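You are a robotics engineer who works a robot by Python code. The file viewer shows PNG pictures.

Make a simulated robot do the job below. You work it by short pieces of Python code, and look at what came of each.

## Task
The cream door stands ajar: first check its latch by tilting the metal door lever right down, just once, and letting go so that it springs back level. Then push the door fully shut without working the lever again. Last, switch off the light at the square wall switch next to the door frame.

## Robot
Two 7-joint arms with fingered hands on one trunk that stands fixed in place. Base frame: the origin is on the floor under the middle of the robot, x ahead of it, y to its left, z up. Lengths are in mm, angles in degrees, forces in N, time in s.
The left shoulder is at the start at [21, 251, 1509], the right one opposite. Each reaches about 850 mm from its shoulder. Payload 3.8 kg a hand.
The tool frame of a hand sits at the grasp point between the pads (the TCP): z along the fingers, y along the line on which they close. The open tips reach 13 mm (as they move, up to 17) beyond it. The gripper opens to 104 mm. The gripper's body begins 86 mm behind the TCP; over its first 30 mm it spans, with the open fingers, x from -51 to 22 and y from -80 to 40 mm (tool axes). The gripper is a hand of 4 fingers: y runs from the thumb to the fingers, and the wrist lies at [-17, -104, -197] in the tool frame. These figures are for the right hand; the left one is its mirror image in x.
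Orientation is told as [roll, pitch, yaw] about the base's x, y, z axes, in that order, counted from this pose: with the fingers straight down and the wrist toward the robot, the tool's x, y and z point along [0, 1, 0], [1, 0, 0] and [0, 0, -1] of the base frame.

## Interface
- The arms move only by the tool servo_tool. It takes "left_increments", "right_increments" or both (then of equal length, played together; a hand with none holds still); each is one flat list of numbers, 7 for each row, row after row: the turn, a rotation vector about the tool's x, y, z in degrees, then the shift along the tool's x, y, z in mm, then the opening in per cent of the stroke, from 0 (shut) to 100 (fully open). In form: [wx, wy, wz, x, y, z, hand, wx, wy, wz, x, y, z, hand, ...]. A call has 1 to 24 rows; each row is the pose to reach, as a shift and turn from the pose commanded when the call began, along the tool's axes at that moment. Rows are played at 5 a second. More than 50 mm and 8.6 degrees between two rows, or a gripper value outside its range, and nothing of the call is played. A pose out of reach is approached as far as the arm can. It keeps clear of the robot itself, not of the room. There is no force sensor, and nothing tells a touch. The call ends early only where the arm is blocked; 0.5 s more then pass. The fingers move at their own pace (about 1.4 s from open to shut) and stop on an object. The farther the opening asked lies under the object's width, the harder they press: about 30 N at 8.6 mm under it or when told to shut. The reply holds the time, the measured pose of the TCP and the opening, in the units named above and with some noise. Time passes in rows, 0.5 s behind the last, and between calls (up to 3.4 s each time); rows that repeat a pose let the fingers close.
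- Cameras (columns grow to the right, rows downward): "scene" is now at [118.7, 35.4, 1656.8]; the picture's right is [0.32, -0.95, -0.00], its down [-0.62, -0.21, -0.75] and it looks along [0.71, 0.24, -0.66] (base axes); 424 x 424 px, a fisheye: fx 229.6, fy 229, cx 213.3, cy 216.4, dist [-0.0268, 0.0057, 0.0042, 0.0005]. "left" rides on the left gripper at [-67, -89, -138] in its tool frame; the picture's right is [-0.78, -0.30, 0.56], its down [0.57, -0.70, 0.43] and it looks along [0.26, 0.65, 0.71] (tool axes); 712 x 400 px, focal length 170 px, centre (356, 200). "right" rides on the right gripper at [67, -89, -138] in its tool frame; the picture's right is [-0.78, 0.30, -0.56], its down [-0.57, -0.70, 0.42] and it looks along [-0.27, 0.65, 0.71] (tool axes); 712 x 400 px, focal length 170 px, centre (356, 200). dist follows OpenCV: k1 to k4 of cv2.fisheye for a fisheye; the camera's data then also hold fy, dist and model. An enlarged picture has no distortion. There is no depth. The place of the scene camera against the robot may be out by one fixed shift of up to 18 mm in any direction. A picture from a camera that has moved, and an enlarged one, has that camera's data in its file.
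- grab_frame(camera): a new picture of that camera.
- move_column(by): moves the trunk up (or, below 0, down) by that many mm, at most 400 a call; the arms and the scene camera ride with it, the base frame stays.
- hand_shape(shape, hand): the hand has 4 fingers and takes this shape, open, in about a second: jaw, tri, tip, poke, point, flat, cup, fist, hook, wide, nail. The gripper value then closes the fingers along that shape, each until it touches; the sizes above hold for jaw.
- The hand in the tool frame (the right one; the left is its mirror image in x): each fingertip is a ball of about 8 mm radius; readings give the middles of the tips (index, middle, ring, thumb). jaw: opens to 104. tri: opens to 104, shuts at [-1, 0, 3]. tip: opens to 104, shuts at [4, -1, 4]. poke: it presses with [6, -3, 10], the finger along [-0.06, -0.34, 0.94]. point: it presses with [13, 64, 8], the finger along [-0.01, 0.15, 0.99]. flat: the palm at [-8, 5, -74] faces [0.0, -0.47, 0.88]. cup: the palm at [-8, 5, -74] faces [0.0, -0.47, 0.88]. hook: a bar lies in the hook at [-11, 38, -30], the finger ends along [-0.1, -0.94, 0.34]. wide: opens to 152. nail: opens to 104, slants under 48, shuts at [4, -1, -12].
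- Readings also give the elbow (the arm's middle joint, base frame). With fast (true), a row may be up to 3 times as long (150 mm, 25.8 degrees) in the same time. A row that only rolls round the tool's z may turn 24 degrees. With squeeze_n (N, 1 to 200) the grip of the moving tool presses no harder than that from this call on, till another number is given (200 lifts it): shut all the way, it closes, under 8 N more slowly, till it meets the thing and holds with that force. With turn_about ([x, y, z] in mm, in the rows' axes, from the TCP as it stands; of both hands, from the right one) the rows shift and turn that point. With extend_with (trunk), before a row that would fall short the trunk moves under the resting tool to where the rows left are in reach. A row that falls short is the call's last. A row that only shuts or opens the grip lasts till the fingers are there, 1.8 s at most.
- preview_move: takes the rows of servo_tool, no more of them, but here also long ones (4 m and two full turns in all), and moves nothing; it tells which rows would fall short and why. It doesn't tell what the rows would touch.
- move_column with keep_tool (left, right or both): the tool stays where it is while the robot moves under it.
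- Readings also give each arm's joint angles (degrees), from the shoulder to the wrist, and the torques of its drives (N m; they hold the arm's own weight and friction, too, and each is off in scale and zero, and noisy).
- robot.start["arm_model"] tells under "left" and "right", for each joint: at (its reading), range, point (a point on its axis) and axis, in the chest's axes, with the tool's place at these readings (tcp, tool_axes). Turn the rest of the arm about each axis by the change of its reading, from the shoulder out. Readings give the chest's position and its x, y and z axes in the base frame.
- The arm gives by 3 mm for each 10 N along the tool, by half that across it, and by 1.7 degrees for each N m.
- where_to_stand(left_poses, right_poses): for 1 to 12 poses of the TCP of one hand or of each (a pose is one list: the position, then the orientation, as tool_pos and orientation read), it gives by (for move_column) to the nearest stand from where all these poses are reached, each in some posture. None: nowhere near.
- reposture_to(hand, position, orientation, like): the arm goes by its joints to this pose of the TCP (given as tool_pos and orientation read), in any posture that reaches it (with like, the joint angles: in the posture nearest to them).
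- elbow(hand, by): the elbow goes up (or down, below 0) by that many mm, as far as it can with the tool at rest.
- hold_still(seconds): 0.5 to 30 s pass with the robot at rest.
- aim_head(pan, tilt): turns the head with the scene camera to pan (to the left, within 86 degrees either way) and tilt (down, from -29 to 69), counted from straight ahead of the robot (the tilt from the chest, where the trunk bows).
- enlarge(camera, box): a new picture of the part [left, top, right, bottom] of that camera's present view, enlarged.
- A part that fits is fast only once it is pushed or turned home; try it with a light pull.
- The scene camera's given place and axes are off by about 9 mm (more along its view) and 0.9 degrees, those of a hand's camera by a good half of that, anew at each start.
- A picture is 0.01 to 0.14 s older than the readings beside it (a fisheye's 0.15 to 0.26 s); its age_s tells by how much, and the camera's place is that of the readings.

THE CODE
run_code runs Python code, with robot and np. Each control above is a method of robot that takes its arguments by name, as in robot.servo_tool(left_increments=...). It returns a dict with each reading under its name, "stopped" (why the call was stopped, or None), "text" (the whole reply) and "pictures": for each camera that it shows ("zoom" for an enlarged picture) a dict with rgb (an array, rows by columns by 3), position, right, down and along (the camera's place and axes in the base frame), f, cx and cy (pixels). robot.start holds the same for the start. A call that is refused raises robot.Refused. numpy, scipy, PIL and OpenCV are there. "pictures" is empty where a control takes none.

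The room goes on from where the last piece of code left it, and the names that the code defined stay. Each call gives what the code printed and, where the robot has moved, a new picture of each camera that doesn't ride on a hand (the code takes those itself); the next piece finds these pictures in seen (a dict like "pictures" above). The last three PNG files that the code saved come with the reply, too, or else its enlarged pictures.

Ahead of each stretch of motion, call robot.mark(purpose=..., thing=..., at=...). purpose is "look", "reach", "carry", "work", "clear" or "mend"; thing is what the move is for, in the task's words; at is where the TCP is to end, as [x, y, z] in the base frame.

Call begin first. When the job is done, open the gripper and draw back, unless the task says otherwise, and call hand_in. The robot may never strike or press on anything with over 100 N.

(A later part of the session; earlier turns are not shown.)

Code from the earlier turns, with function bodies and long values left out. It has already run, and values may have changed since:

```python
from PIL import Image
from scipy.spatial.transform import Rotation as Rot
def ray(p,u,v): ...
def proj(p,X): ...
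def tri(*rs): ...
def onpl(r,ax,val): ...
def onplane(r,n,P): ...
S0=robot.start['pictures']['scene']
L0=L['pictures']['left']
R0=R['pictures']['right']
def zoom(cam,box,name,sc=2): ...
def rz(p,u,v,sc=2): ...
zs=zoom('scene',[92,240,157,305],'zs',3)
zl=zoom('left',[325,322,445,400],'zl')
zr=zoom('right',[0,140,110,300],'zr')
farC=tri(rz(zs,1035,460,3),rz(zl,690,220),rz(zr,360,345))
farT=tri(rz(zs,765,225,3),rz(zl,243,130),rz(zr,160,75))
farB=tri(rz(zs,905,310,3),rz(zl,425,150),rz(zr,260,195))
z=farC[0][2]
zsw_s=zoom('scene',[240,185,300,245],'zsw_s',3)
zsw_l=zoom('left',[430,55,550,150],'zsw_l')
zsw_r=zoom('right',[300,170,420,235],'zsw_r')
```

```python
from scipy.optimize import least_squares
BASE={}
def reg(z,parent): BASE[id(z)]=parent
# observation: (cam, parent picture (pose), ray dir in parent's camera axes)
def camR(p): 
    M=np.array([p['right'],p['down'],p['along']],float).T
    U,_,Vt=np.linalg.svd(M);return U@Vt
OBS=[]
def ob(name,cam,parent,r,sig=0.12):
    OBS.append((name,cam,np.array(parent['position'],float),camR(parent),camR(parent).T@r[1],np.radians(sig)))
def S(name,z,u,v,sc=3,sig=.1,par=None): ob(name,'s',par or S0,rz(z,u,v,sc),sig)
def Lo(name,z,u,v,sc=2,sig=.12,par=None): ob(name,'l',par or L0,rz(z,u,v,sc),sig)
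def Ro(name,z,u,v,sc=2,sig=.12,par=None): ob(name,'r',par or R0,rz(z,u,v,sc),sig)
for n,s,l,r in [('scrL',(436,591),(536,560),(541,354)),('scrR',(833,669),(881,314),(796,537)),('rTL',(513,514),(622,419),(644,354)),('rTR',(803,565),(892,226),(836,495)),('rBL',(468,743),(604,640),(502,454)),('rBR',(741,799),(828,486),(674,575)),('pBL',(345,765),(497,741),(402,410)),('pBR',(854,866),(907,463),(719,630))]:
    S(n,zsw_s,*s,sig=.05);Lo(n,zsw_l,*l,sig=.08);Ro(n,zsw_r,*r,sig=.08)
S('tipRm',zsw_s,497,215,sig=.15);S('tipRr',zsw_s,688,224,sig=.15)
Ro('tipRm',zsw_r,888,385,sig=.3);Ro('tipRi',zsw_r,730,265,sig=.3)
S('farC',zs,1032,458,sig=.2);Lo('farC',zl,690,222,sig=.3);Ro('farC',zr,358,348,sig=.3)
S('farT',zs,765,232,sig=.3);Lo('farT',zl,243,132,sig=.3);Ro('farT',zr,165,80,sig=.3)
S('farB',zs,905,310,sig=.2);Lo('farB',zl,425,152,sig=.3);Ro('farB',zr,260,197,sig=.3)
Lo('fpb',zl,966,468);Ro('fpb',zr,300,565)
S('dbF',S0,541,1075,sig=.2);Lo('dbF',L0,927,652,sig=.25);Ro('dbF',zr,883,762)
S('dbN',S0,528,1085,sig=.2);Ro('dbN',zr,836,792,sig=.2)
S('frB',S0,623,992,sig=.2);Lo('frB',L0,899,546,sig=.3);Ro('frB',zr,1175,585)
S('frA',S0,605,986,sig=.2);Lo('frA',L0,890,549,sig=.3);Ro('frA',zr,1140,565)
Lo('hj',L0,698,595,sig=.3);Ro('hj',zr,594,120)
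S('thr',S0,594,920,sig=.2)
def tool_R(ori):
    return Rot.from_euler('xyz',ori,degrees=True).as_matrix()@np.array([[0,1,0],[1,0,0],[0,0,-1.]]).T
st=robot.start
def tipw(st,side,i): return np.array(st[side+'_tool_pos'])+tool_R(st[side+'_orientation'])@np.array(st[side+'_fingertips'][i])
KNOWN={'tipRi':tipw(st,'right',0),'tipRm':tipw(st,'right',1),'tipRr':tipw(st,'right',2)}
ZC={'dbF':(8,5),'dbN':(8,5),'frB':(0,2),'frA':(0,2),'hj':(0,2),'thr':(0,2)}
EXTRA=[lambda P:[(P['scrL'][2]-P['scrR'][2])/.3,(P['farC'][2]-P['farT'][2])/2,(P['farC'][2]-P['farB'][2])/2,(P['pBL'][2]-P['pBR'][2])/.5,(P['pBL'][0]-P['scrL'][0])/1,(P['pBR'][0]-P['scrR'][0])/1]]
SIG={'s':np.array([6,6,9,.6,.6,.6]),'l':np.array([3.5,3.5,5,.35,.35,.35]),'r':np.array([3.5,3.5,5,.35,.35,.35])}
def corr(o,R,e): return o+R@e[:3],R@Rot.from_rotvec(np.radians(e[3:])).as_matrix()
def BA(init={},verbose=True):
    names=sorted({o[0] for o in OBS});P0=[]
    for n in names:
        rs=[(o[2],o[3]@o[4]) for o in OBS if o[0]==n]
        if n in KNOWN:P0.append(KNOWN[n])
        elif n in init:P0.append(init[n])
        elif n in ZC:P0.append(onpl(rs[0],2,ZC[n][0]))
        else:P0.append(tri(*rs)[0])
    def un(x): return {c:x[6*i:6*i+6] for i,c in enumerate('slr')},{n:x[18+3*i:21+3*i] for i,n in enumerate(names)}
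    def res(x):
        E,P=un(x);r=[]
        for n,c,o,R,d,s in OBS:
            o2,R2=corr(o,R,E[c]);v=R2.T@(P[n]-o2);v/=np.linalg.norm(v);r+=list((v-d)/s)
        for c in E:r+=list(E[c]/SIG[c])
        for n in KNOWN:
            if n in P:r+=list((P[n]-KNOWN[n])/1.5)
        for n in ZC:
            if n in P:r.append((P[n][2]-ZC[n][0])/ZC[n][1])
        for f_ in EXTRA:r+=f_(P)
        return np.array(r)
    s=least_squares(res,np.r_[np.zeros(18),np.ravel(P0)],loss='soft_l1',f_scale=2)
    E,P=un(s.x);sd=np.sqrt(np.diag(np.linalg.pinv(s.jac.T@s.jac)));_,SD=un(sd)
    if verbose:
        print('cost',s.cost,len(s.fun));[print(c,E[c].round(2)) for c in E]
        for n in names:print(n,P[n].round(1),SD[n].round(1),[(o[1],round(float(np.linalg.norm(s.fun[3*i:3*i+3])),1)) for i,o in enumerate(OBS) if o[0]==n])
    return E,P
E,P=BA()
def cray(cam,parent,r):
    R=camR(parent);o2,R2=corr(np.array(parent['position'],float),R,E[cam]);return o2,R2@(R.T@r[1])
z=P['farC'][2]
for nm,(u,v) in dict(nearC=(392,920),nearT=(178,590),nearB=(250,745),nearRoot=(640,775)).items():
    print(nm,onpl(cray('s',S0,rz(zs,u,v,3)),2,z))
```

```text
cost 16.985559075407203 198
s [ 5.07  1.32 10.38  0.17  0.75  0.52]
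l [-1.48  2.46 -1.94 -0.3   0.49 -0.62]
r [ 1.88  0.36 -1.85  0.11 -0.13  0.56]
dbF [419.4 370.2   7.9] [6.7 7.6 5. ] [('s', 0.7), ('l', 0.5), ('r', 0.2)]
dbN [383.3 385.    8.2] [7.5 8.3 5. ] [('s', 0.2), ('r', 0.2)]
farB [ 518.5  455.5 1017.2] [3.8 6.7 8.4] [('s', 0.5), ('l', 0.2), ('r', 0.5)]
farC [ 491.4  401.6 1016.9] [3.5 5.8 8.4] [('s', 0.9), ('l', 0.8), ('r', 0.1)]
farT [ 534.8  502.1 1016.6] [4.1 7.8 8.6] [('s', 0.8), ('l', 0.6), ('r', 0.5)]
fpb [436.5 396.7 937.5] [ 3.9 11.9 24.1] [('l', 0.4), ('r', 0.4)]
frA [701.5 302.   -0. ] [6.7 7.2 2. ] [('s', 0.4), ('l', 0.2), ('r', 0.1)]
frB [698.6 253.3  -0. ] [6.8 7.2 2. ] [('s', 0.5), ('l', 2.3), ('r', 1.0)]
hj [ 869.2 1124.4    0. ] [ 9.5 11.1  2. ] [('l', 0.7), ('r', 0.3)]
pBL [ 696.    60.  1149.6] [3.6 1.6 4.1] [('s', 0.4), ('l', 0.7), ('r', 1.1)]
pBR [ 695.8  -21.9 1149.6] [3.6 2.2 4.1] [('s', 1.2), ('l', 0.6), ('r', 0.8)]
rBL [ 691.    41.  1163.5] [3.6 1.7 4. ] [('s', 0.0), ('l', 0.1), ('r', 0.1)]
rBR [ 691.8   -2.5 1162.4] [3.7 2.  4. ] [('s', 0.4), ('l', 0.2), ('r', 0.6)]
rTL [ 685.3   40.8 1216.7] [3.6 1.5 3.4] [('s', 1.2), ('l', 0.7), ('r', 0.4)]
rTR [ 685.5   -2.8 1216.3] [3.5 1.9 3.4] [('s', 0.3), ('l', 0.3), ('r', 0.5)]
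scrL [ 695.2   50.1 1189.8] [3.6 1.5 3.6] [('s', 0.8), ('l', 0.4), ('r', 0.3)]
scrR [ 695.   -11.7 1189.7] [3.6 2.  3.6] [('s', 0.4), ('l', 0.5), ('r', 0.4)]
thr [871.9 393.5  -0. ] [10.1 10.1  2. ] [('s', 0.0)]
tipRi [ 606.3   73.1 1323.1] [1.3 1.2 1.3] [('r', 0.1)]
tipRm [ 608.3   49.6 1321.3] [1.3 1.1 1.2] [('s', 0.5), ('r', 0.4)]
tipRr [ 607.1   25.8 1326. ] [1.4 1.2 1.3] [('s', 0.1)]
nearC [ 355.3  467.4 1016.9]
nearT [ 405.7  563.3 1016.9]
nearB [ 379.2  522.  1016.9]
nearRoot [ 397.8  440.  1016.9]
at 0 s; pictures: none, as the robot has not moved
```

```python
AM=robot.start['arm_model']
def chest(st): return np.array(st['chest position']),np.array(st['chest axes']).T
def fk(side,q,ch):
    m=AM[side];Rr=np.eye(3);tt=np.zeros(3);pts=[];axs=[]
    for i in range(7):
        p=np.array(m['point'][i]);a=np.array(m['axis'][i]);a=a/np.linalg.norm(a)
        pts.append(Rr@p+tt);axs.append(Rr@a)
        Ri=Rot.from_rotvec(a*np.radians(q[i]-m['at'][i])).as_matrix()
        tt=Rr@(p-Ri@p)+tt;Rr=Rr@Ri
    c,C=ch
    return c+C@(Rr@np.array(m['tcp'])+tt),C@Rr@np.array(m['tool_axes']).T,np.array([c+C@p for p in pts]),np.array([C@a for a in axs])
def ik(side,pos,R,q0,ch,it=30):
    q=np.array(q0,float);rg=np.array(AM[side]['range'])
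    for _ in range(it):
        p,Rc,pts,axs=fk(side,q,ch)
        e=np.r_[(pos-p)/200,Rot.from_matrix(R@Rc.T).as_rotvec()]
        if np.linalg.norm(e)<1e-3:break
        J=np.vstack([np.cross(axs,p-pts).T/200,axs.T])
        dq=J.T@np.linalg.solve(J@J.T+1e-3*np.eye(6),e)
        dq*=min(1,.2/np.abs(dq).max())
        q=np.clip(q+np.degrees(dq),rg[:,0]+2,rg[:,1]-2)
    return q,np.linalg.norm(e)*200
def ori_of(R): return Rot.from_matrix(R@np.array([[0,1,0],[1,0,0],[0,0,-1.]])).as_euler('xyz',degrees=True)
print(fk('left',st['left_joint angles'],chest(st))[:3])
ang=np.radians(25.5);f=np.array([np.cos(ang),-np.sin(ang),0]);t=np.array([np.sin(ang),np.cos(ang),0]);u=np.array([0,0,1.])
C=np.array([355.3,467.4,1017])
def gripR(phi,yaw=0):
    ph=np.radians(phi);R=np.array([t,np.cos(ph)*f+np.sin(ph)*u,np.sin(ph)*f-np.cos(ph)*u]).T
    return R@Rot.from_rotvec([0,np.radians(yaw),0]).as_matrix()
def turned(p,R,th):
    Q=Rot.from_rotvec(-f*np.radians(th)).as_matrix();return C+Q@(p-C),Q@R
print(turned(C+100*t,np.eye(3),45)[0])
for phi,yaw in ((20,0),(45,0),(45,20),(60,20),(70,25)):
    R=gripR(phi,yaw);G=C+70*t
    poses=[list(p)+list(ori_of(Rr)) for p,Rr in (turned(G,R,th) for th in (0,25,50))]
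    print(phi,yaw,np.round(poses[0],1),'wrist',[(p+Rr@[17,-104,-197]).round() for p,Rr in (turned(G,R,th) for th in (0,50))],robot.where_to_stand(left_poses=[[float(a) for a in p] for p in poses])['text'])
def rows_from(p0,R0_,poses):
    out=[]
    for p,R,g in poses:
        out+=list(np.degrees(Rot.from_matrix(R0_.T@R).as_rotvec()))+list(R0_.T@(np.array(p)-p0))+[g]
    return [float(a) for a in out]
r=robot.preview_move(left_increments=rows_from(np.array(st['left_tool_pos']),tool_R(st['left_orientation']),[([290,280,1150],gripR(10),60),([270,450,1120],gripR(30),60),(C+70*t,gripR(45,20),60)]))
print(r)
```

```text
(array([ 581.1161201 ,  250.66888598, 1286.48949063]), array([[-5.05632653e-04,  1.00004267e+00,  1.73501478e-03],
       [ 1.00000096e+00,  5.18895169e-04, -5.55192749e-05],
       [ 4.06642705e-05,  1.73544460e-03, -1.00004362e+00]]), array([[  20.93328   ,  181.3069    , 1510.45673   ],
       [  20.90620016,  250.30698999, 1510.4946301 ],
       [  82.87231296,  290.32203986, 1447.96951467],
       [ 250.37940952,  373.37455223, 1317.9995006 ],
       [ 337.22851152,  346.85903641, 1359.13462358],
       [ 476.27351617,  267.41166244, 1482.80349685],
       [ 509.513314  ,  267.48586326, 1439.00373416]]))
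[385.74173159 531.22241752 946.28932188]
20 0 [ 385.4  530.6 1017.     0.   -20.   -25.5] wrist [array([ 244.,  617., 1167.]), array([ 280.,  692., 1046.])] by: -400.0
45 0 [ 385.4  530.6 1017.     0.   -45.   -25.5] wrist [array([ 201.,  638., 1083.]), array([209., 655., 993.])] by: -300.0
45 20 [ 385.4  530.6 1017.    20.   -45.   -25.5] wrist [array([ 175.,  574., 1078.]), array([ 192.,  610., 1042.])] by: -200.0
60 20 [ 385.4  530.6 1017.    20.   -60.   -25.5] wrist [array([ 167.,  578., 1022.]), array([ 166.,  575., 1006.])] by: -200.0
70 25 [ 385.4  530.6 1017.    25.   -70.   -25.5] wrist [array([167., 560., 983.]), array([155., 535., 993.])] by: -200.0
{'stopped': None, 'text': 'every row is in reach\nleft fingertips at the last pose, as now bent (base frame): [[422.0, 500.0, 1056.0], [428.0, 522.0, 1061.0], [430.0, 545.0, 1070.0], [347.0, 548.0, 976.0]]', 'every row is in reach': '', 'left fingertips at the last pose, as now bent (base frame)': [[422.0, 500.0, 1056.0], [428.0, 522.0, 1061.0], [430.0, 545.0, 1070.0], [347.0, 548.0, 976.0]], 'pictures': {}}
at 0 s; pictures: scene
```

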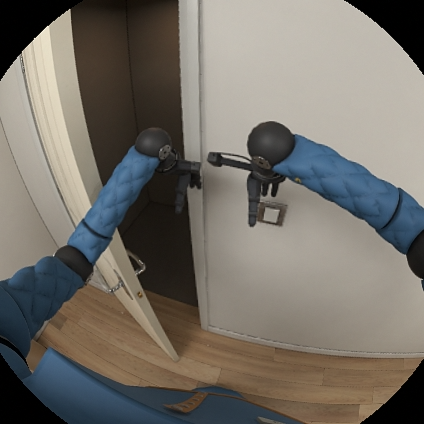

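```python
from scipy.interpolate import CubicSpline,PchipInterpolator
from scipy.spatial.transform import RotationSpline,Slerp
DN=np.array([386.,383,0])   # near face, free edge
def door_dist(p):
    a=(p-DN)@t;b=(p-DN)@f
    da=max(-a,a-760,0);db=max(-b,b-40,0);return np.hypot(da,db)
def path(keys,n=None,vmax=42,wmax=7.5):
    # keys: (pos,R,grip); smooth, eased
    ps=np.array([k[0] for k in keys],float);Rs=Rot.from_matrix([k[1] for k in keys]);gs=np.array([k[2] for k in keys],float)
    d=[max(np.linalg.norm(ps[i+1]-ps[i])/vmax,np.degrees((Rs[i+1]*Rs[i].inv()).magnitude())/wmax,1e-3) for i in range(len(keys)-1)]
    s=np.r_[0,np.cumsum(d)]
    cp=CubicSpline(s,ps,bc_type='natural');cr=RotationSpline(s,Rs) if len(keys)>2 else Slerp(s,Rs)
    if n is None:n=int(np.ceil(s[-1]))+2
    w=np.ones(n);w[0]=w[-1]=.4
    if n>4:w[1]=w[-2]=.8
    ss=np.minimum(np.cumsum(w)/w.sum()*s[-1],s[-1])
    return [(cp(x),cr(x).as_matrix(),float(np.interp(x,s,gs))) for x in ss]
def steps(p0,R0_,poses):
    a=[(p0,R0_,0)]+list(poses)
    return max(np.linalg.norm(a[i+1][0]-a[i][0]) for i in range(len(a)-1)),max(np.degrees(Rot.from_matrix(a[i][1].T@a[i+1][1]).magnitude()) for i in range(len(a)-1))
def sim(side,poses,q,ch):
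    for p,R,g in poses:
        q,e=ik(side,p,R,q,ch);_,_,pts,_=fk(side,q,ch)
        h=8+g*.52
        hp=[p+R@np.array(v) for v in [(x,y,z) for x in(-25,51) for y,z in((h+15,12),(-h-10,12),(max(h+15,45),-60),(-60,-80))]+[(-85,-89,-138)]]
        fa=min(door_dist(pts[3]+(pts[5]-pts[3])*a) for a in np.linspace(0,1,15))
        print(p.round(),q.round(),'e%.1f'%e,'elb',pts[3].round(),'wr',pts[5].round(),'hand %.0f fore %.0f'%(min(door_dist(x) for x in hp),fa))
    return q
Rg=gripR(60,15);G=C+72*t
pre=G-75*Rg[:,2]
pL=np.array(st['left_tool_pos']);RL=tool_R(st['left_orientation'])
keys=[(pL,RL,100),([450,245,1245],tool_R([0,-3,-5]),75),([315,290,1205],tool_R([3,-10,-18]),55),([280,400,1205],tool_R([8,-28,-28]),55),(pre+[0,0,200],Rg,60)]
ps=path(keys);print(len(ps),steps(pL,RL,ps))
q=sim('left',ps,st['left_joint angles'],chest(st))
ch2=(chest(st)[0]-[0,0,200],chest(st)[1])
print();q=sim('left',[(pre,Rg,60),(G,Rg,60)]+[(*turned(G,Rg,a),15) for a in (10,20,30,40,50,60)],q,ch2)
print(robot.preview_move(left_increments=rows_from(pL,RL,ps))['text'])
```

```text
17 (np.float64(41.02456124749134), np.float64(7.1612351367878695))
[ 571.  250. 1278.] [ 43.  25. -22.  99.  26. -94.  24.] e0.0 elb [ 241.  378. 1310.] wr [ 465.  268. 1474.] hand 103 fore 68
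[ 542.  248. 1271.] [ 38.  27. -21. 107.  26. -95.  25.] e0.0 elb [ 220.  388. 1296.] wr [ 435.  268. 1465.] hand 86 fore 77
[ 505.  246. 1261.] [ 31.  30. -20. 116.  26. -96.  27.] e0.0 elb [ 192.  401. 1280.] wr [ 395.  268. 1454.] hand 70 fore 91
[ 468.  245. 1250.] [ 24.  32. -18. 124.  27. -95.  28.] e0.0 elb [ 160.  415. 1269.] wr [ 356.  270. 1442.] hand 67 fore 109
[ 429.  246. 1239.] [ 16.  35. -16. 132.  27. -94.  29.] e0.0 elb [ 123.  431. 1262.] wr [ 315.  275. 1429.] hand 75 fore 129
[ 390.  251. 1227.] [  7.  39. -12. 139.  27. -89.  28.] e0.1 elb [  78.  450. 1262.] wr [ 275.  284. 1415.] hand 79 fore 149
[ 354.  262. 1216.] [ -6.  44.  -6. 142.  28. -81.  27.] e19.5 elb [  25.  473. 1275.] wr [ 244.  307. 1392.] hand 66 fore 161
[ 323.  282. 1207.] [-24.  48.   6. 142.  30. -68.  23.] e49.0 elb [ -40.  493. 1305.] wr [ 213.  345. 1365.] hand 59 fore 177
[ 301.  311. 1202.] [-45.  48.  21. 142.  35. -50.  13.] e48.4 elb [-104.  499. 1345.] wr [ 173.  386. 1351.] hand 46 fore 213
[ 287.  348. 1201.] [-62.  48.  34. 142.  47. -29.  -1.] e7.0 elb [-145.  503. 1394.] wr [ 138.  417. 1351.] hand 32 fore 250
[ 281.  387. 1203.] [-64.  42.  53. 141.   5.  11.  40.] e243.7 elb [-172.  485. 1397.] wr [ 127.  464. 1401.] hand 46 fore 272
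[ 281.  423. 1209.] [-64.  44.  44. 128. -44.  18.  88.] e69.9 elb [-166.  489. 1396.] wr [ 127.  504. 1336.] hand 64 fore 286
[ 285.  456. 1217.] [-61.  37.  44. 120. -42.  29.  83.] e0.2 elb [-184.  461. 1375.] wr [  96.  536. 1304.] hand 72 fore 327
[ 294.  485. 1227.] [-54.  33.  45. 114. -39.  36.  79.] e0.0 elb [-176.  445. 1342.] wr [  94.  562. 1290.] hand 78 fore 340
[ 306.  511. 1239.] [-47.  31.  46. 108. -35.  41.  76.] e0.0 elb [-160.  435. 1315.] wr [  98.  582. 1276.] hand 81 fore 346
[ 316.  532. 1248.] [-42.  30.  46. 103. -32.  45.  74.] e0.0 elb [-143.  431. 1297.] wr [ 103.  598. 1265.] hand 83 fore 347
[ 321.  542. 1253.] [-39.  30.  47. 100. -31.  46.  73.] e0.0 elb [-133.  430. 1289.] wr [ 108.  606. 1260.] hand 84 fore 347

[ 321.  542. 1053.] [-39.  30.  47. 100. -31.  46.  73.] e0.0 elb [-133.  430. 1089.] wr [ 108.  606. 1060.] hand 84 fore 347
[ 386.  532. 1017.] [-27.  32.  36.  92. -34.  43.  68.] e0.2 elb [ -78.  438. 1066.] wr [ 172.  596. 1024.] hand 21 fore 284
[ 386.  531. 1004.] [-28.  34.  34.  91. -31.  41.  76.] e0.0 elb [ -79.  445. 1072.] wr [ 173.  597. 1017.] hand 33 fore 284
[384. 528. 992.] [-29.  36.  31.  89. -29.  39.  83.] e0.0 elb [ -81.  452. 1079.] wr [ 172.  596. 1010.] hand 33 fore 284
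[382. 524. 981.] [-31.  38.  29.  89. -26.  37.  90.] e0.0 elb [ -82.  459. 1086.] wr [ 172.  595. 1004.] hand 33 fore 284
[379. 517. 971.] [-32.  40.  26.  88. -23.  35.  98.] e0.0 elb [ -84.  466. 1093.] wr [171. 592. 998.] hand 33 fore 284
[375. 509. 962.] [-33.  42.  24.  88. -20.  34. 105.] e0.0 elb [ -85.  473. 1101.] wr [169. 589. 993.] hand 33 fore 284
[371. 500. 955.] [-35.  44.  21.  88. -17.  32. 112.] e0.0 elb [ -86.  480. 1109.] wr [167. 584. 988.] hand 33 fore 284
left hand would fall short: row 7, 8, 9, 10, 11, 12, 13 (row 7: joint 4 at its end (1 is at the shoulder); short by 8.0 mm and 1.0 degrees; another posture of the arm reaches the last pose; with extend_with the robot looks for a place from which the rows are in reach)
left fingertips at the last pose, as now bent (base frame): [[347.0, 516.0, 1303.0], [353.0, 538.0, 1306.0], [355.0, 562.0, 1311.0], [294.0, 554.0, 1202.0]]
at 0 s; pictures: scene
```

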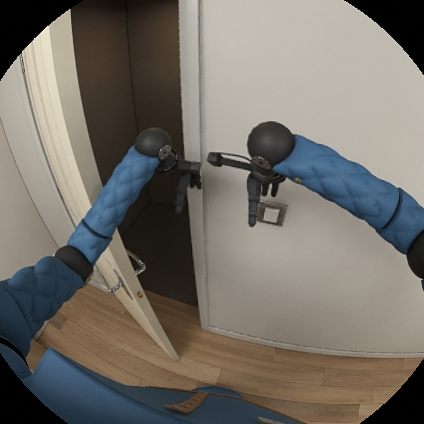

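```python
from scipy.optimize import minimize
SH=np.array([21,250.3,1510.5])
Rg=gripR(58,15);G=C+72*t
pre=G-80*Rg[:,2];DROP=100
def hand_pts(p,R,g):
    h=8+g*.52
    return [p+R@np.array(v) for v in [(x,y,z) for x in(-25,0,25,51) for y,z in((h+15,12),(-h-10,12),(max(h+15,45),-60),(-60,-80))]+[(-90,-89,-138)]]
def mk(x): return [(pL,RL,100),(x[0:3],tool_R(x[3:6]),60),(x[6:9],tool_R(x[9:12]),55),(pre+[0,0,DROP],Rg,55)]
def cost(x):
    ps=path(mk(x),n=16);c=0;a=[(pL,RL,100)]+ps
    for i in range(16):
        c+=(np.linalg.norm(a[i+1][0]-a[i][0])/40)**2+(np.degrees(Rot.from_matrix(a[i][1].T@a[i+1][1]).magnitude())/7)**2
    for p,R,g in ps:
        w=p+R@[17,-104,-197]
        c+=(max(0,295-np.linalg.norm(w-SH))/5)**2+(max(0,55-min(door_dist(y) for y in hand_pts(p,R,g)))/4)**2+(max(0,105-door_dist(w))/5)**2+(max(0,1115-p[2])/5)**2
    return c
s=minimize(cost,[380,250,1180,0,0,-10,270,380,1140,5,-15,-30],method='Powell',options=dict(maxfev=2500,xtol=.5,ftol=1e-3))
print(s.fun,s.x.round())
ps=path(mk(s.x));print(len(ps),steps(pL,RL,ps))
q=sim('left',ps,st['left_joint angles'],chest(st))
print(robot.preview_move(left_increments=rows_from(pL,RL,ps))['text'])
```

```text
20.210369073630137 [ 335.  270. 1144.    9.  -35.  -14.  288.  314. 1146.   11.  -40.  -17.]
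16 (np.float64(45.521468812936014), np.float64(5.834516133299777))
[ 571.  249. 1271.] [ 41.  26. -22. 101.  24. -92.  24.] e0.0 elb [ 234.  379. 1304.] wr [ 460.  266. 1464.] hand 104 fore 72
[ 542.  244. 1249.] [ 32.  28. -22. 110.  21. -88.  26.] e0.1 elb [ 197.  393. 1279.] wr [ 417.  261. 1433.] hand 88 fore 89
[ 506.  238. 1222.] [ 21.  31. -22. 120.  15. -81.  29.] e0.2 elb [ 146.  408. 1257.] wr [ 364.  257. 1393.] hand 76 fore 116
[ 470.  235. 1197.] [  9.  34. -22. 127.   7. -72.  32.] e0.2 elb [  90.  421. 1244.] wr [ 313.  256. 1355.] hand 74 fore 146
[ 435.  236. 1176.] [ -3.  36. -21. 131.  -2. -61.  35.] e0.0 elb [  33.  432. 1242.] wr [ 264.  259. 1319.] hand 78 fore 174
[ 400.  242. 1160.] [-16.  37. -18. 134. -13. -50.  39.] e0.0 elb [ -25.  437. 1250.] wr [ 218.  268. 1286.] hand 84 fore 204
[ 365.  254. 1148.] [-29.  36. -13. 134. -23. -37.  44.] e0.0 elb [ -82.  436. 1266.] wr [ 175.  283. 1261.] hand 71 fore 234
[ 331.  273. 1143.] [-41.  33.  -5. 134. -32. -24.  49.] e0.0 elb [-137.  424. 1287.] wr [ 134.  306. 1243.] hand 63 fore 263
[ 300.  299. 1145.] [-51.  27.   5. 133. -38.  -9.  53.] e0.0 elb [-184.  400. 1309.] wr [  98.  336. 1233.] hand 55 fore 291
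[ 278.  331. 1148.] [-56.  21.  15. 130. -39.   6.  54.] e0.0 elb [-210.  375. 1321.] wr [  73.  372. 1226.] hand 56 fore 313
[ 270.  366. 1151.] [-56.  18.  23. 125. -37.  18.  55.] e0.1 elb [-215.  363. 1320.] wr [  61.  412. 1217.] hand 67 fore 326
[ 271.  405. 1153.] [-53.  19.  29. 119. -33.  27.  55.] e0.0 elb [-206.  368. 1311.] wr [  61.  456. 1207.] hand 79 fore 333
[ 281.  446. 1155.] [-49.  21.  33. 110. -30.  35.  56.] e0.0 elb [-186.  382. 1299.] wr [  69.  501. 1197.] hand 75 fore 339
[ 296.  489. 1156.] [-43.  25.  35. 100. -27.  43.  56.] e0.0 elb [-158.  403. 1287.] wr [  83.  548. 1186.] hand 82 fore 345
[ 311.  524. 1157.] [-38.  29.  36.  90. -25.  49.  56.] e0.0 elb [-130.  421. 1280.] wr [  97.  586. 1177.] hand 85 fore 348
[ 318.  542. 1158.] [-35.  31.  36.  85. -24.  52.  56.] e0.0 elb [-114.  430. 1277.] wr [ 105.  605. 1172.] hand 87 fore 350
every row is in reach
left fingertips at the last pose, as now bent (base frame): [[345.0, 515.0, 1206.0], [352.0, 537.0, 1210.0], [354.0, 561.0, 1215.0], [290.0, 554.0, 1108.0]]
at 0 s; pictures: scene
```

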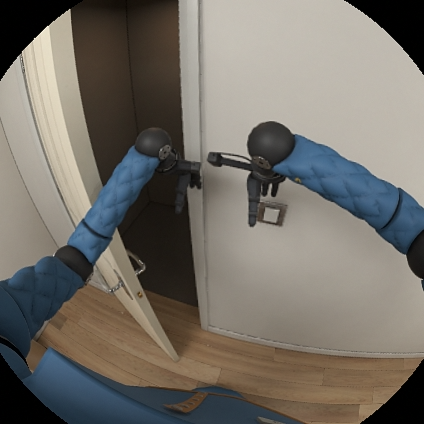

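```python
def show(r,sides=('left',)):
    print('t',r.get('clock'),'stopped',r['stopped'])
    for sd in sides:
        for k in ('tool_pos','orientation','finger_gap','joint angles','joint torques','elbow'):print(' ',sd,k,r.get(sd+'_'+k))
robot.mark(purpose='reach',thing='metal door lever',at=[float(a) for a in G])
r=robot.servo_tool(left_increments=rows_from(pL,RL,ps));show(r);print(r['text'][-600:])
cmdL=(ps[-1][0],ps[-1][1]);st1=r
L1=robot.grab_frame(camera='left')['pictures']['left'];S1=robot.grab_frame(camera='scene')['pictures']['scene']
Image.fromarray(L1['rgb']).resize((1424,800),Image.LANCZOS).save('L1.png')
Image.fromarray(S1['rgb']).resize((1272,1272),Image.LANCZOS).save('S1.png')
print(proj(L1,C),proj(L1,C+108*t))
```

```text
t 4.3 stopped None
  left tool_pos [318.1, 540.6, 1158.7]
  left orientation [14.9, -58.0, -25.3]
  left finger_gap 56.1
  left joint angles [-37.0, 31.8, 34.6, 86.6, -20.8, 51.0, 54.0]
  left joint torques [-1.7, 9.2, 5.13, 5.39, 1.2, 0.7, 0.11]
  left elbow [-117.9, 434.7, 1281.4]
orientation: [-0.1, 0.1, -0.1]
right_finger_gap: 103.5
right_shape: jaw
right_fingertips: [[11.8, 58.1, 2.7], [-11.5, 60.0, 4.4], [-35.2, 58.9, 0.1], [-0.3, -59.6, 0.9]]
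right_joint angles: [83.0, 2.5, -77.8, 80.2, -134.8, 90.1, -107.3]
right_joint torques: [17.88, -0.47, 7.06, 1.16, -0.38, -0.53, -0.26]
right_elbow: [342.1, -234.7, 1474.7]
left joints allow a turn about the tool's z of: [220.0, -230.0]
trunk travel left (down, up): [-659.0, 97.0]
chest position: [4.1, 1.8, 1508.2]
chest axes: [[1.0, -0.0001, -0.0038], [0.0001, 1.0, -0.0016], [0.0038, 0.0016, 1.0]]
head pan, tilt: [18.4, 40.9]
[500.75228646 291.85817769] [420.70329952 326.30221978]
at 4 s; pictures: scene, L1.png, S1.png
```

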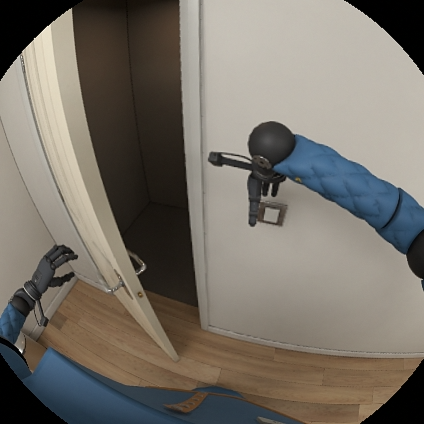

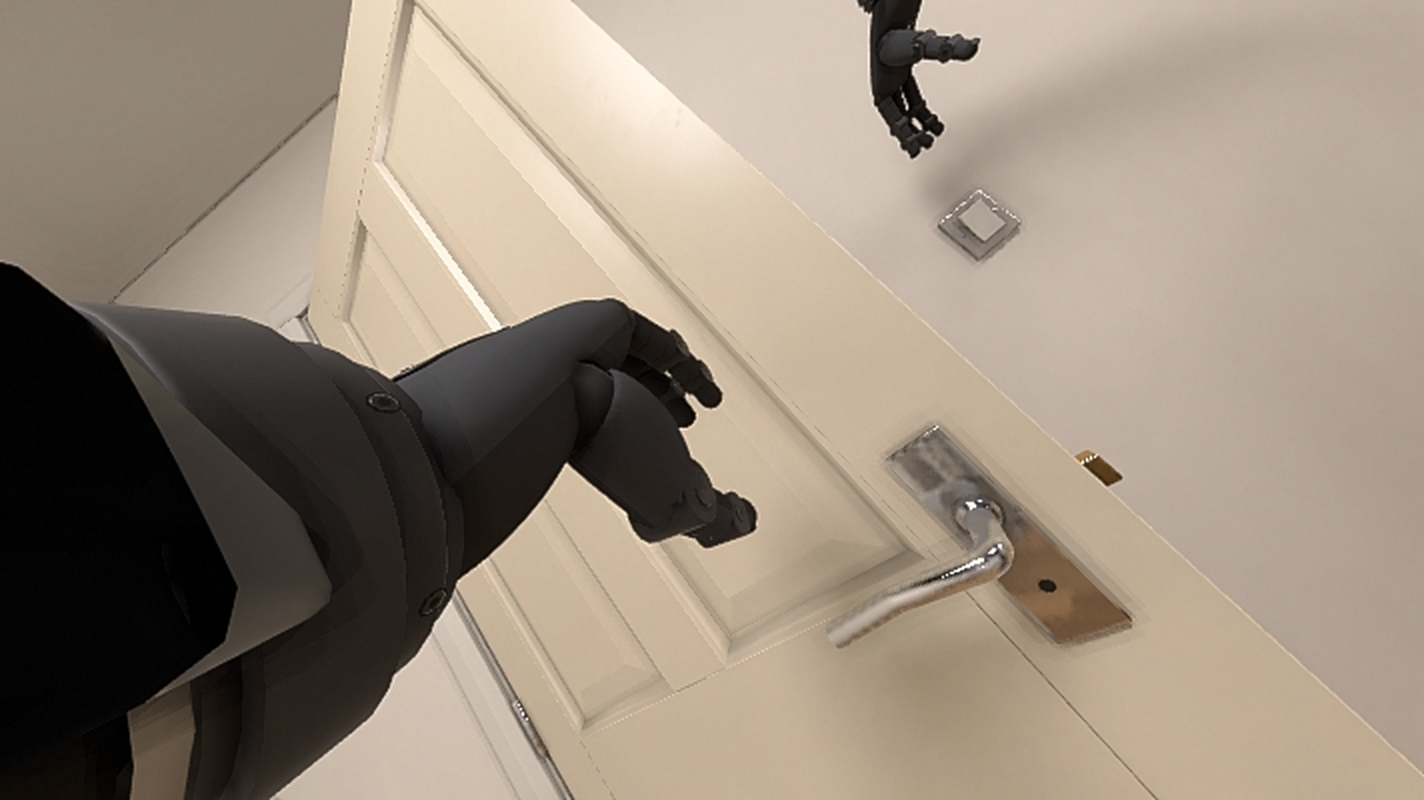

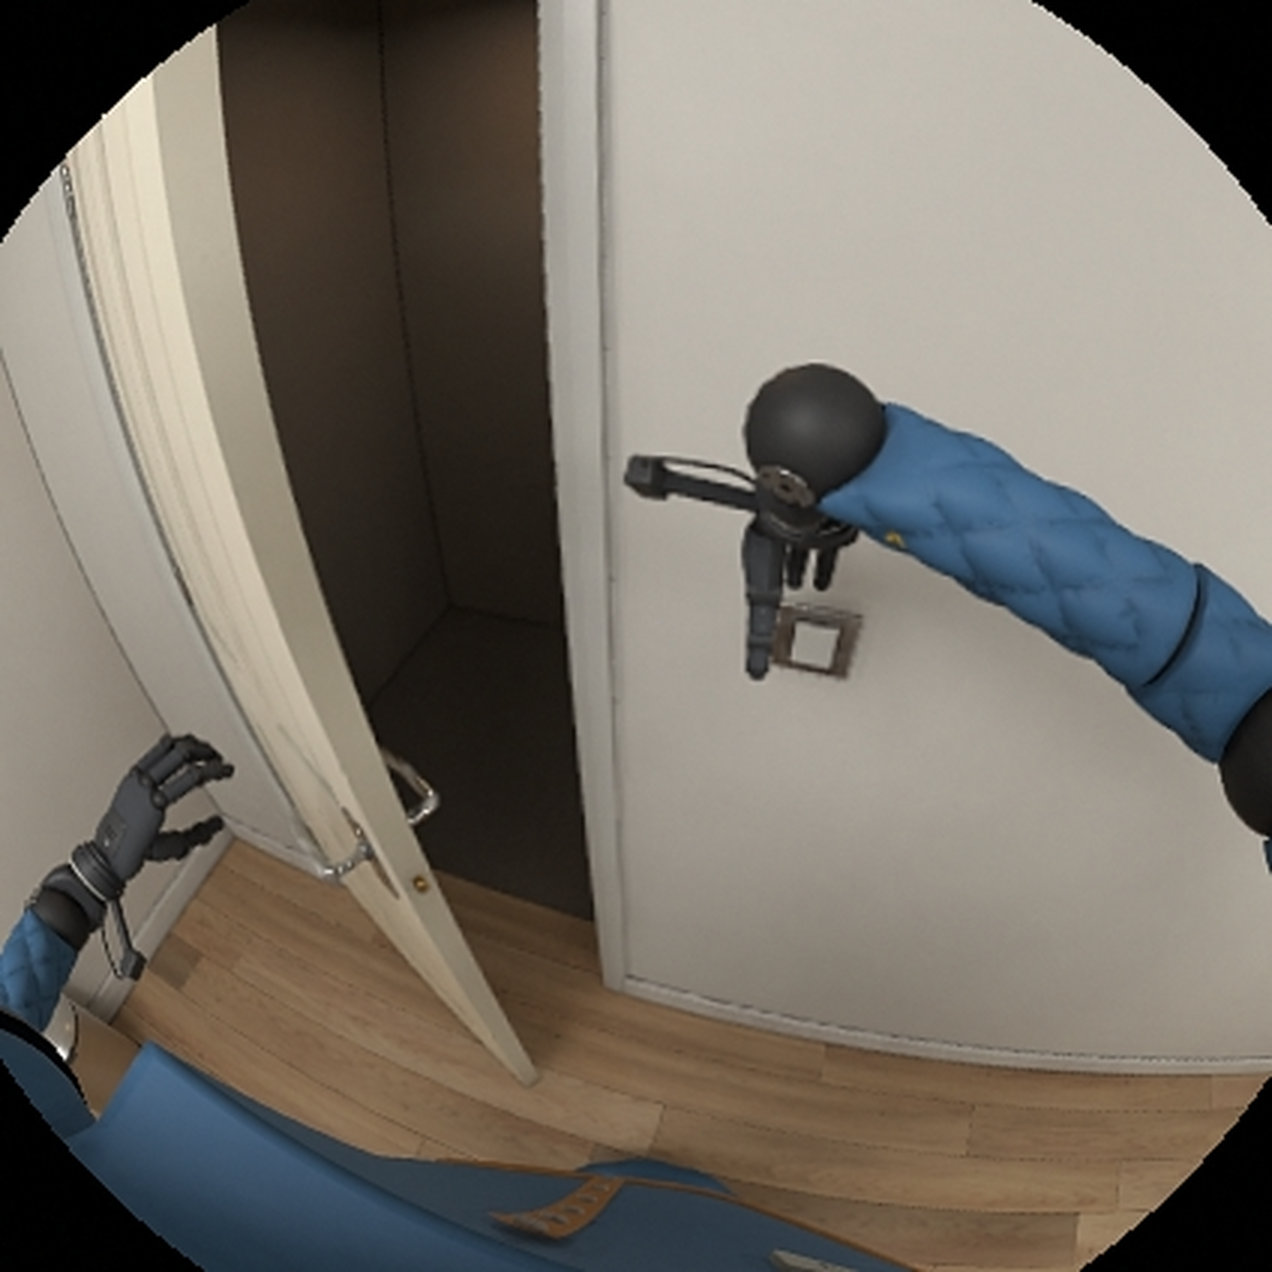

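```python
zl1=zoom('left',[400,200,580,335],'zl1')
zl1s=zoom('left',[430,60,550,135],'zl1s')
zs1=zoom('scene',[5,235,125,365],'zs1',3)
```

```text
zl1 (400, 712, 3) 502.6 -41.0 0.0
zl1s (400, 712, 3) 904.7 -358.7 746.7
zs1 (424, 424, 3) 206.0 441.5 -17.9
at 4 s; pictures: zl1.png, zl1s.png, zs1.png
```

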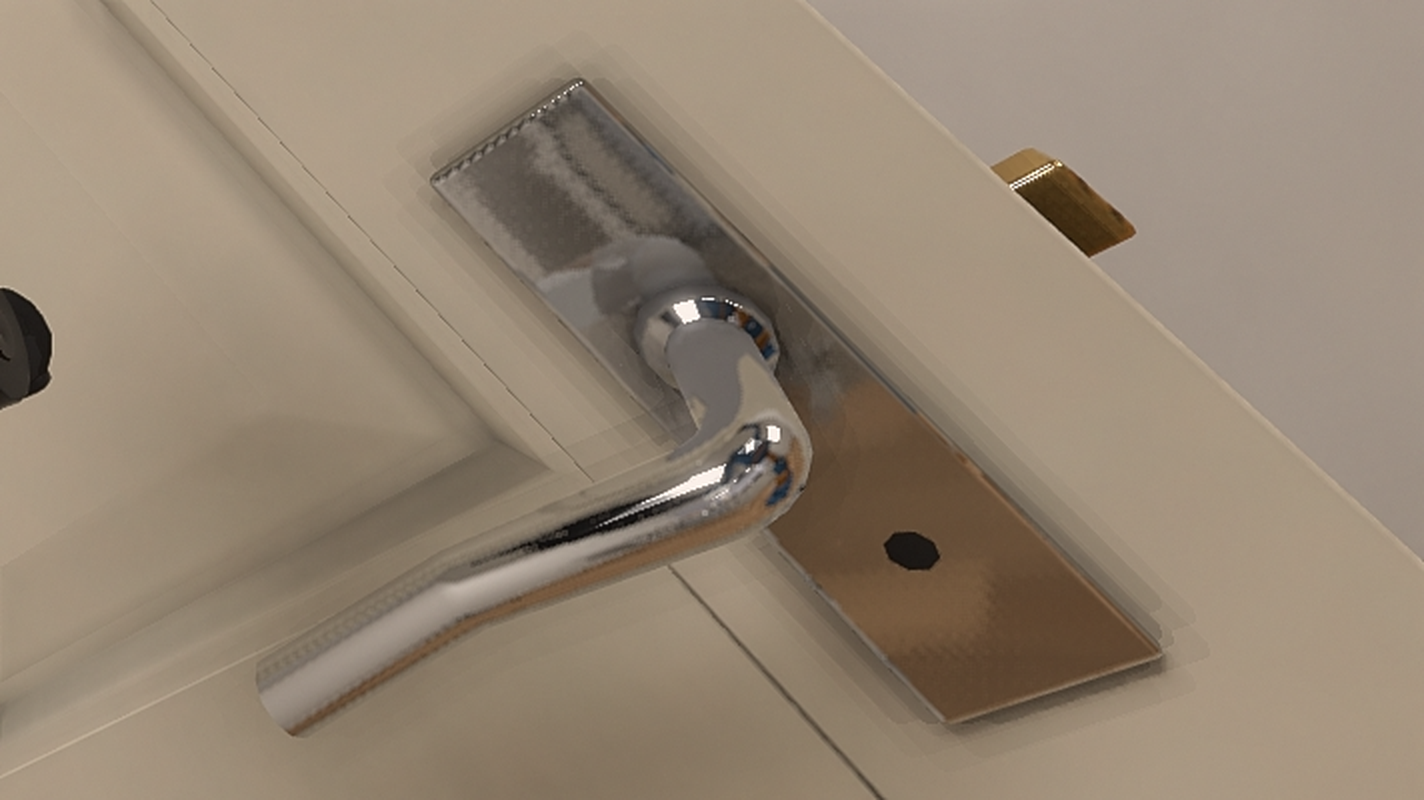

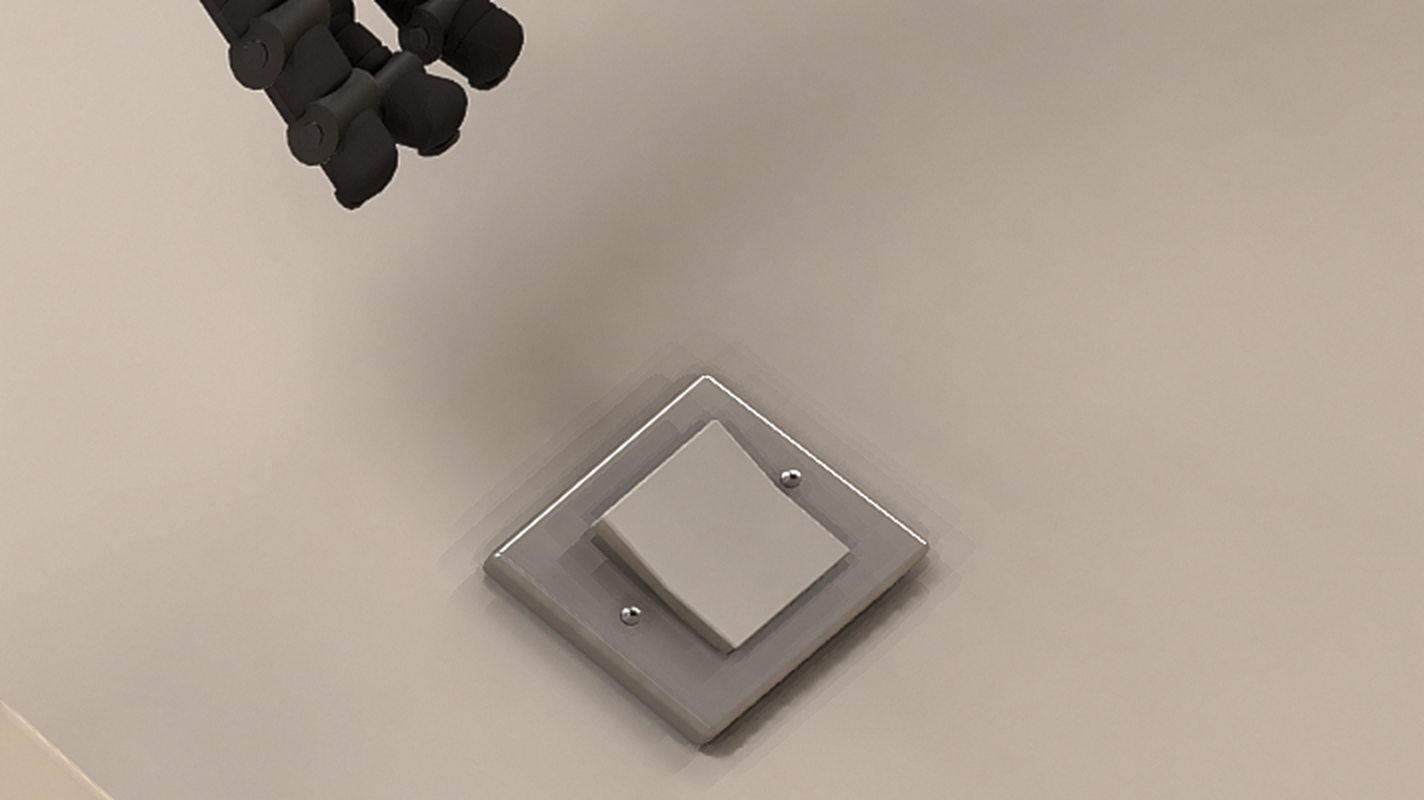

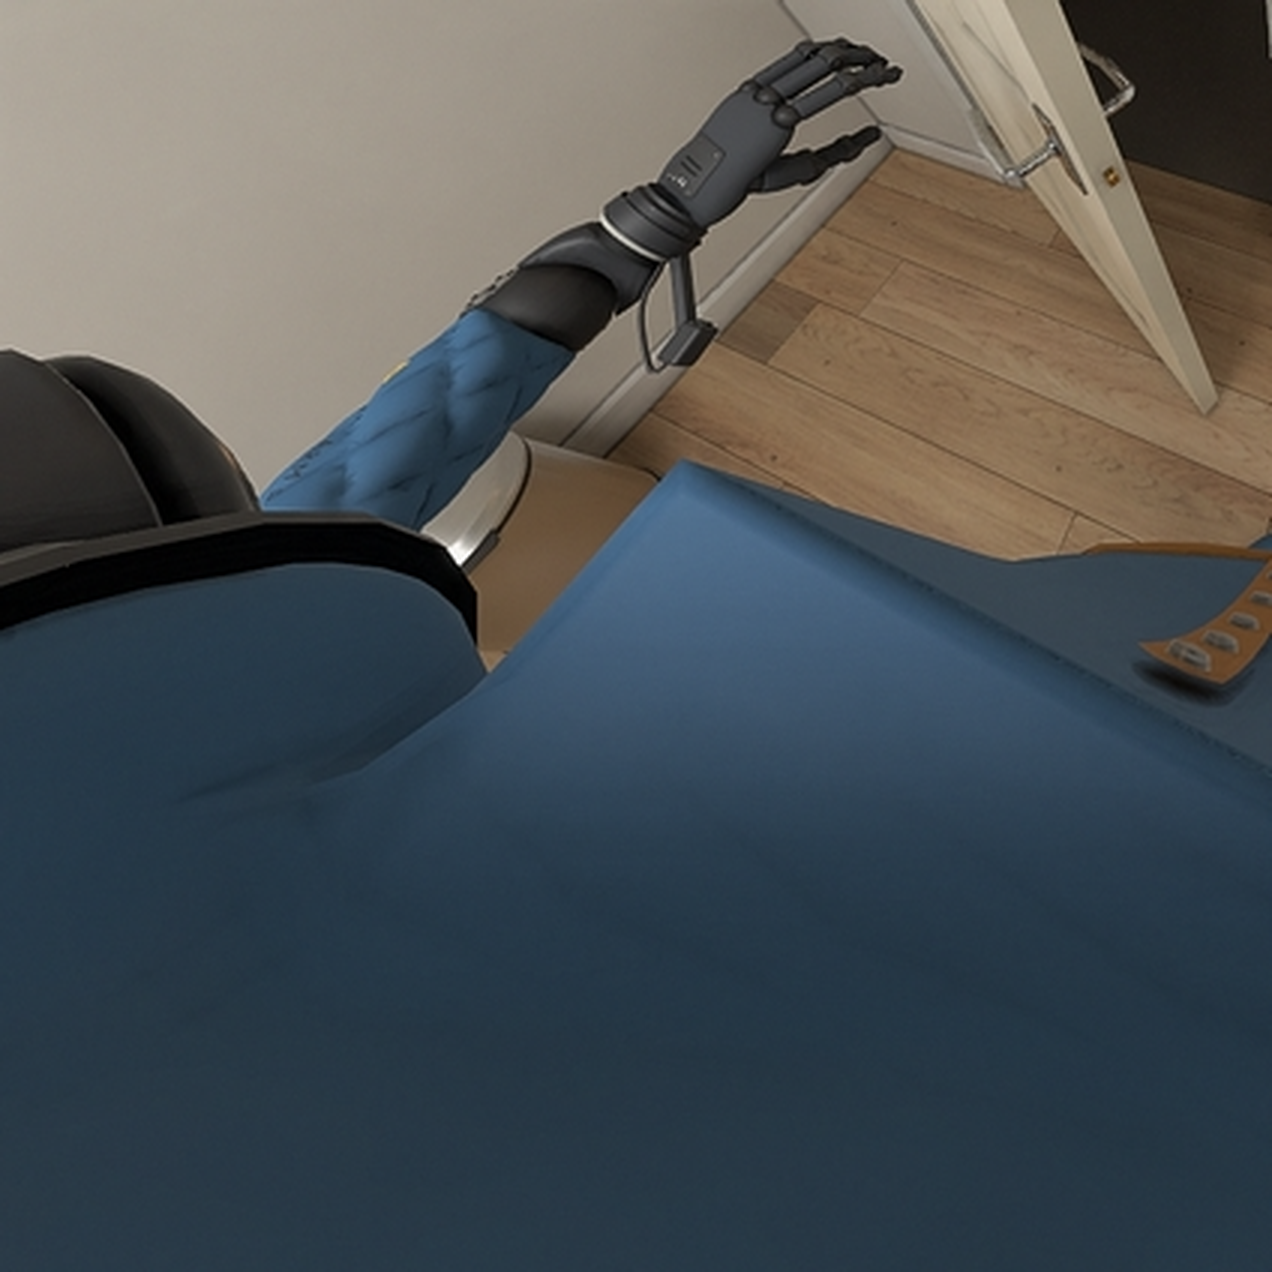

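```python
for n,l in [('scrL',(631,615)),('scrR',(791,478)),('rTL',(605,518)),('rTR',(716,421)),('rBL',(735,647)),('rBR',(849,549))]:
    Lo(n,zl1s,*l,sig=.12,par=L1)
for n,s_,l in [('npTR',(615,667),(582,82)),('npTL',(512,548),(433,181)),('npBR',(808,1040),(1160,654)),('key',(713,910),(912,551)),('nearT',(178,596),(283,698)),('nearB',(256,745),(455,592)),('nearC',(395,918),(752,472)),('root',(632,778),(712,345))]:
    sg=.1 if n[:2] in('np','ke') else .25
    S(n,zs,*s_,sig=sg);Lo(n,zl1,*l,sig=sg*1.5,par=L1)
EXTRA.append(lambda P:[(P['nearC'][2]-P['farC'][2])/1.5,(P['nearT'][2]-P['farT'][2])/2,(P['nearB'][2]-P['farB'][2])/1.5,(P['npTR'][2]-P['npTL'][2])/.7,(P['npTR'][0]-P['npBR'][0])/.7,(P['npTR'][1]-P['npBR'][1])/.7])
EXTRA[0]=lambda P:[(P['scrL'][2]-P['scrR'][2])/.3,(P['pBL'][2]-P['pBR'][2])/.5,(P['pBL'][0]-P['scrL'][0])/1,(P['pBR'][0]-P['scrR'][0])/1]
E,P=BA()
```

```text
cost 18.914844986494707 268
s [ 5.81 -1.24 11.64 -0.04  0.65  0.51]
l [-1.38  2.62 -4.54 -0.39  0.62 -0.55]
r [ 2.01  0.72 -3.91 -0.05 -0.16  0.54]
dbF [414.5 369.8   8.1] [5.4 5.5 4.9] [('s', 0.7), ('l', 0.4), ('r', 0.2)]
dbN [378.8 384.9   8.3] [6.3 6.4 5. ] [('s', 0.3), ('r', 0.3)]
farB [ 514.8  450.5 1025.2] [2.9 3.8 3.1] [('s', 0.1), ('l', 0.4), ('r', 0.4)]
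farC [ 488.5  398.8 1022.5] [2.8 3.5 3. ] [('s', 1.0), ('l', 0.8), ('r', 0.2)]
farT [ 532.6  502.1 1017.1] [3.1 4.7 3.8] [('s', 0.5), ('l', 0.5), ('r', 0.4)]
fpb [434.2 393.1 945.7] [ 3.3 11.  22.3] [('l', 0.4), ('r', 0.4)]
frA [696.6 301.4  -0. ] [5.5 5.3 2. ] [('s', 0.5), ('l', 0.2), ('r', 0.2)]
frB [693.7 252.7  -0. ] [5.6 5.5 2. ] [('s', 0.6), ('l', 2.2), ('r', 1.1)]
hj [ 864.9 1123.2    0. ] [7.7 8.5 2. ] [('l', 0.7), ('r', 0.3)]
key [395.8 437.3 967.5] [3.2 2.4 2. ] [('s', 0.0), ('l', 0.0)]
nearB [ 376.7  515.9 1025.2] [5.  2.8 2.9] [('s', 0.2), ('l', 0.1)]
nearC [ 352.1  461.5 1022.5] [4.5 2.8 2.7] [('s', 0.7), ('l', 0.3)]
nearT [ 404.6  562.5 1017.3] [5.6 3.1 3.3] [('s', 0.1), ('l', 0.1)]
npBR [388.8 418.6 933.2] [2.8 2.4 2. ] [('s', 0.3), ('l', 0.3)]
npTL [ 405.6  454.2 1081.4] [3.1 2.3 1.4] [('s', 0.3), ('l', 0.4)]
npTR [ 388.7  418.3 1081.2] [2.8 2.3 1.4] [('s', 0.3), ('l', 0.3)]
pBL [ 690.8   60.5 1154. ] [1.5 1.4 2.3] [('s', 0.5), ('l', 0.6), ('r', 1.1)]
pBR [ 690.6  -20.4 1154. ] [1.4 1.7 2.3] [('s', 1.2), ('l', 0.6), ('r', 0.8)]
rBL [ 686.3   41.7 1167.4] [1.4 1.4 2.2] [('s', 0.1), ('l', 0.3), ('r', 0.1), ('l', 0.3)]
rBR [ 686.6   -1.2 1166.8] [1.4 1.5 2.2] [('s', 0.5), ('l', 0.1), ('r', 0.6), ('l', 0.2)]
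rTL [ 680.6   41.6 1220.3] [1.5 1.3 2. ] [('s', 1.2), ('l', 0.7), ('r', 0.5), ('l', 0.1)]
rTR [ 680.6   -1.5 1220.1] [1.5 1.5 2. ] [('s', 0.2), ('l', 0.4), ('r', 0.5), ('l', 0.2)]
root [ 393.9  437.6 1021.8] [4.5 2.9 2.9] [('s', 0.2), ('l', 0.1)]
scrL [ 690.    50.8 1193.9] [1.4 1.3 2. ] [('s', 0.6), ('l', 0.4), ('r', 0.3), ('l', 0.3)]
scrR [ 689.9  -10.3 1193.9] [1.3 1.5 2. ] [('s', 0.3), ('l', 0.4), ('r', 0.4), ('l', 0.2)]
thr [867.3 394.1  -0. ] [9.1 9.  2. ] [('s', 0.0)]
tipRi [ 605.9   72.7 1322.9] [1.3 1.1 1.3] [('r', 0.3)]
tipRm [ 607.8   49.5 1321.4] [1.3 1.1 1.2] [('s', 0.6), ('r', 0.6)]
tipRr [ 607.2   26.2 1326.1] [1.4 1.2 1.3] [('s', 0.3)]
at 4 s; pictures: none, as the robot has not moved
```

```python
robot.mark(purpose='reach',thing='metal door lever',at=[382.,527.,1024.])
r=robot.move_column(by=-100);show(r,('left','right'));print(r['chest position'],r['chest axes'],r['left_fingertips']);st2=r
L2=robot.grab_frame(camera='left')['pictures']['left'];S2=robot.grab_frame(camera='scene')['pictures']['scene']
a=proj(L2,P['nearB']);print(a,proj(S2,P['root']))
zl2=zoom('left',[int(a[0])-80,int(a[1])-100,int(a[0])+130,int(a[1])+70],'zl2')
b=proj(S2,P['root']);zs2=zoom('scene',[int(b[0])-38,int(b[1])-38,int(b[0])+38,int(b[1])+38],'zs2',3)
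```

```text
t 6.1 stopped None
  left tool_pos [317.3, 540.1, 1059.2]
  left orientation [14.9, -58.0, -25.4]
  left finger_gap 56.1
  left joint angles [-41.1, 36.6, 30.5, 86.9, -9.1, 49.6, 45.9]
  left joint torques [-0.77, 9.13, 5.04, 4.13, 1.02, 1.12, 0.07]
  left elbow [-121.7, 456.1, 1207.8]
  right tool_pos [547.9, 61.4, 1227.6]
  right orientation [-0.1, 0.1, -0.1]
  right finger_gap 103.5
  right joint angles [96.0, 3.7, -94.1, 81.1, -120.7, 80.0, -98.7]
  right joint torques [17.05, 1.04, 7.29, -1.09, -0.52, -0.55, -0.27]
  right elbow [345.0, -241.6, 1439.8]
[6.9, 0.9, 1408.0] [[0.9999, 0.0, -0.0124], [0.0, 1.0, -0.0015], [0.0124, 0.0015, 0.9999]] [[-9.6, 36.0, 3.9], [11.5, 35.9, 4.2], [33.2, 37.4, -0.2], [0.0, -37.2, 2.8]]
[393.57893417 239.96407057] [116.50922239 265.37228748]
zl2 (400, 712, 3) 399.1 210.1 143.5
zs2 (424, 424, 3) 929.8 670.4 -25.4
at 6 s; pictures: scene, zl2.png, zs2.png
```

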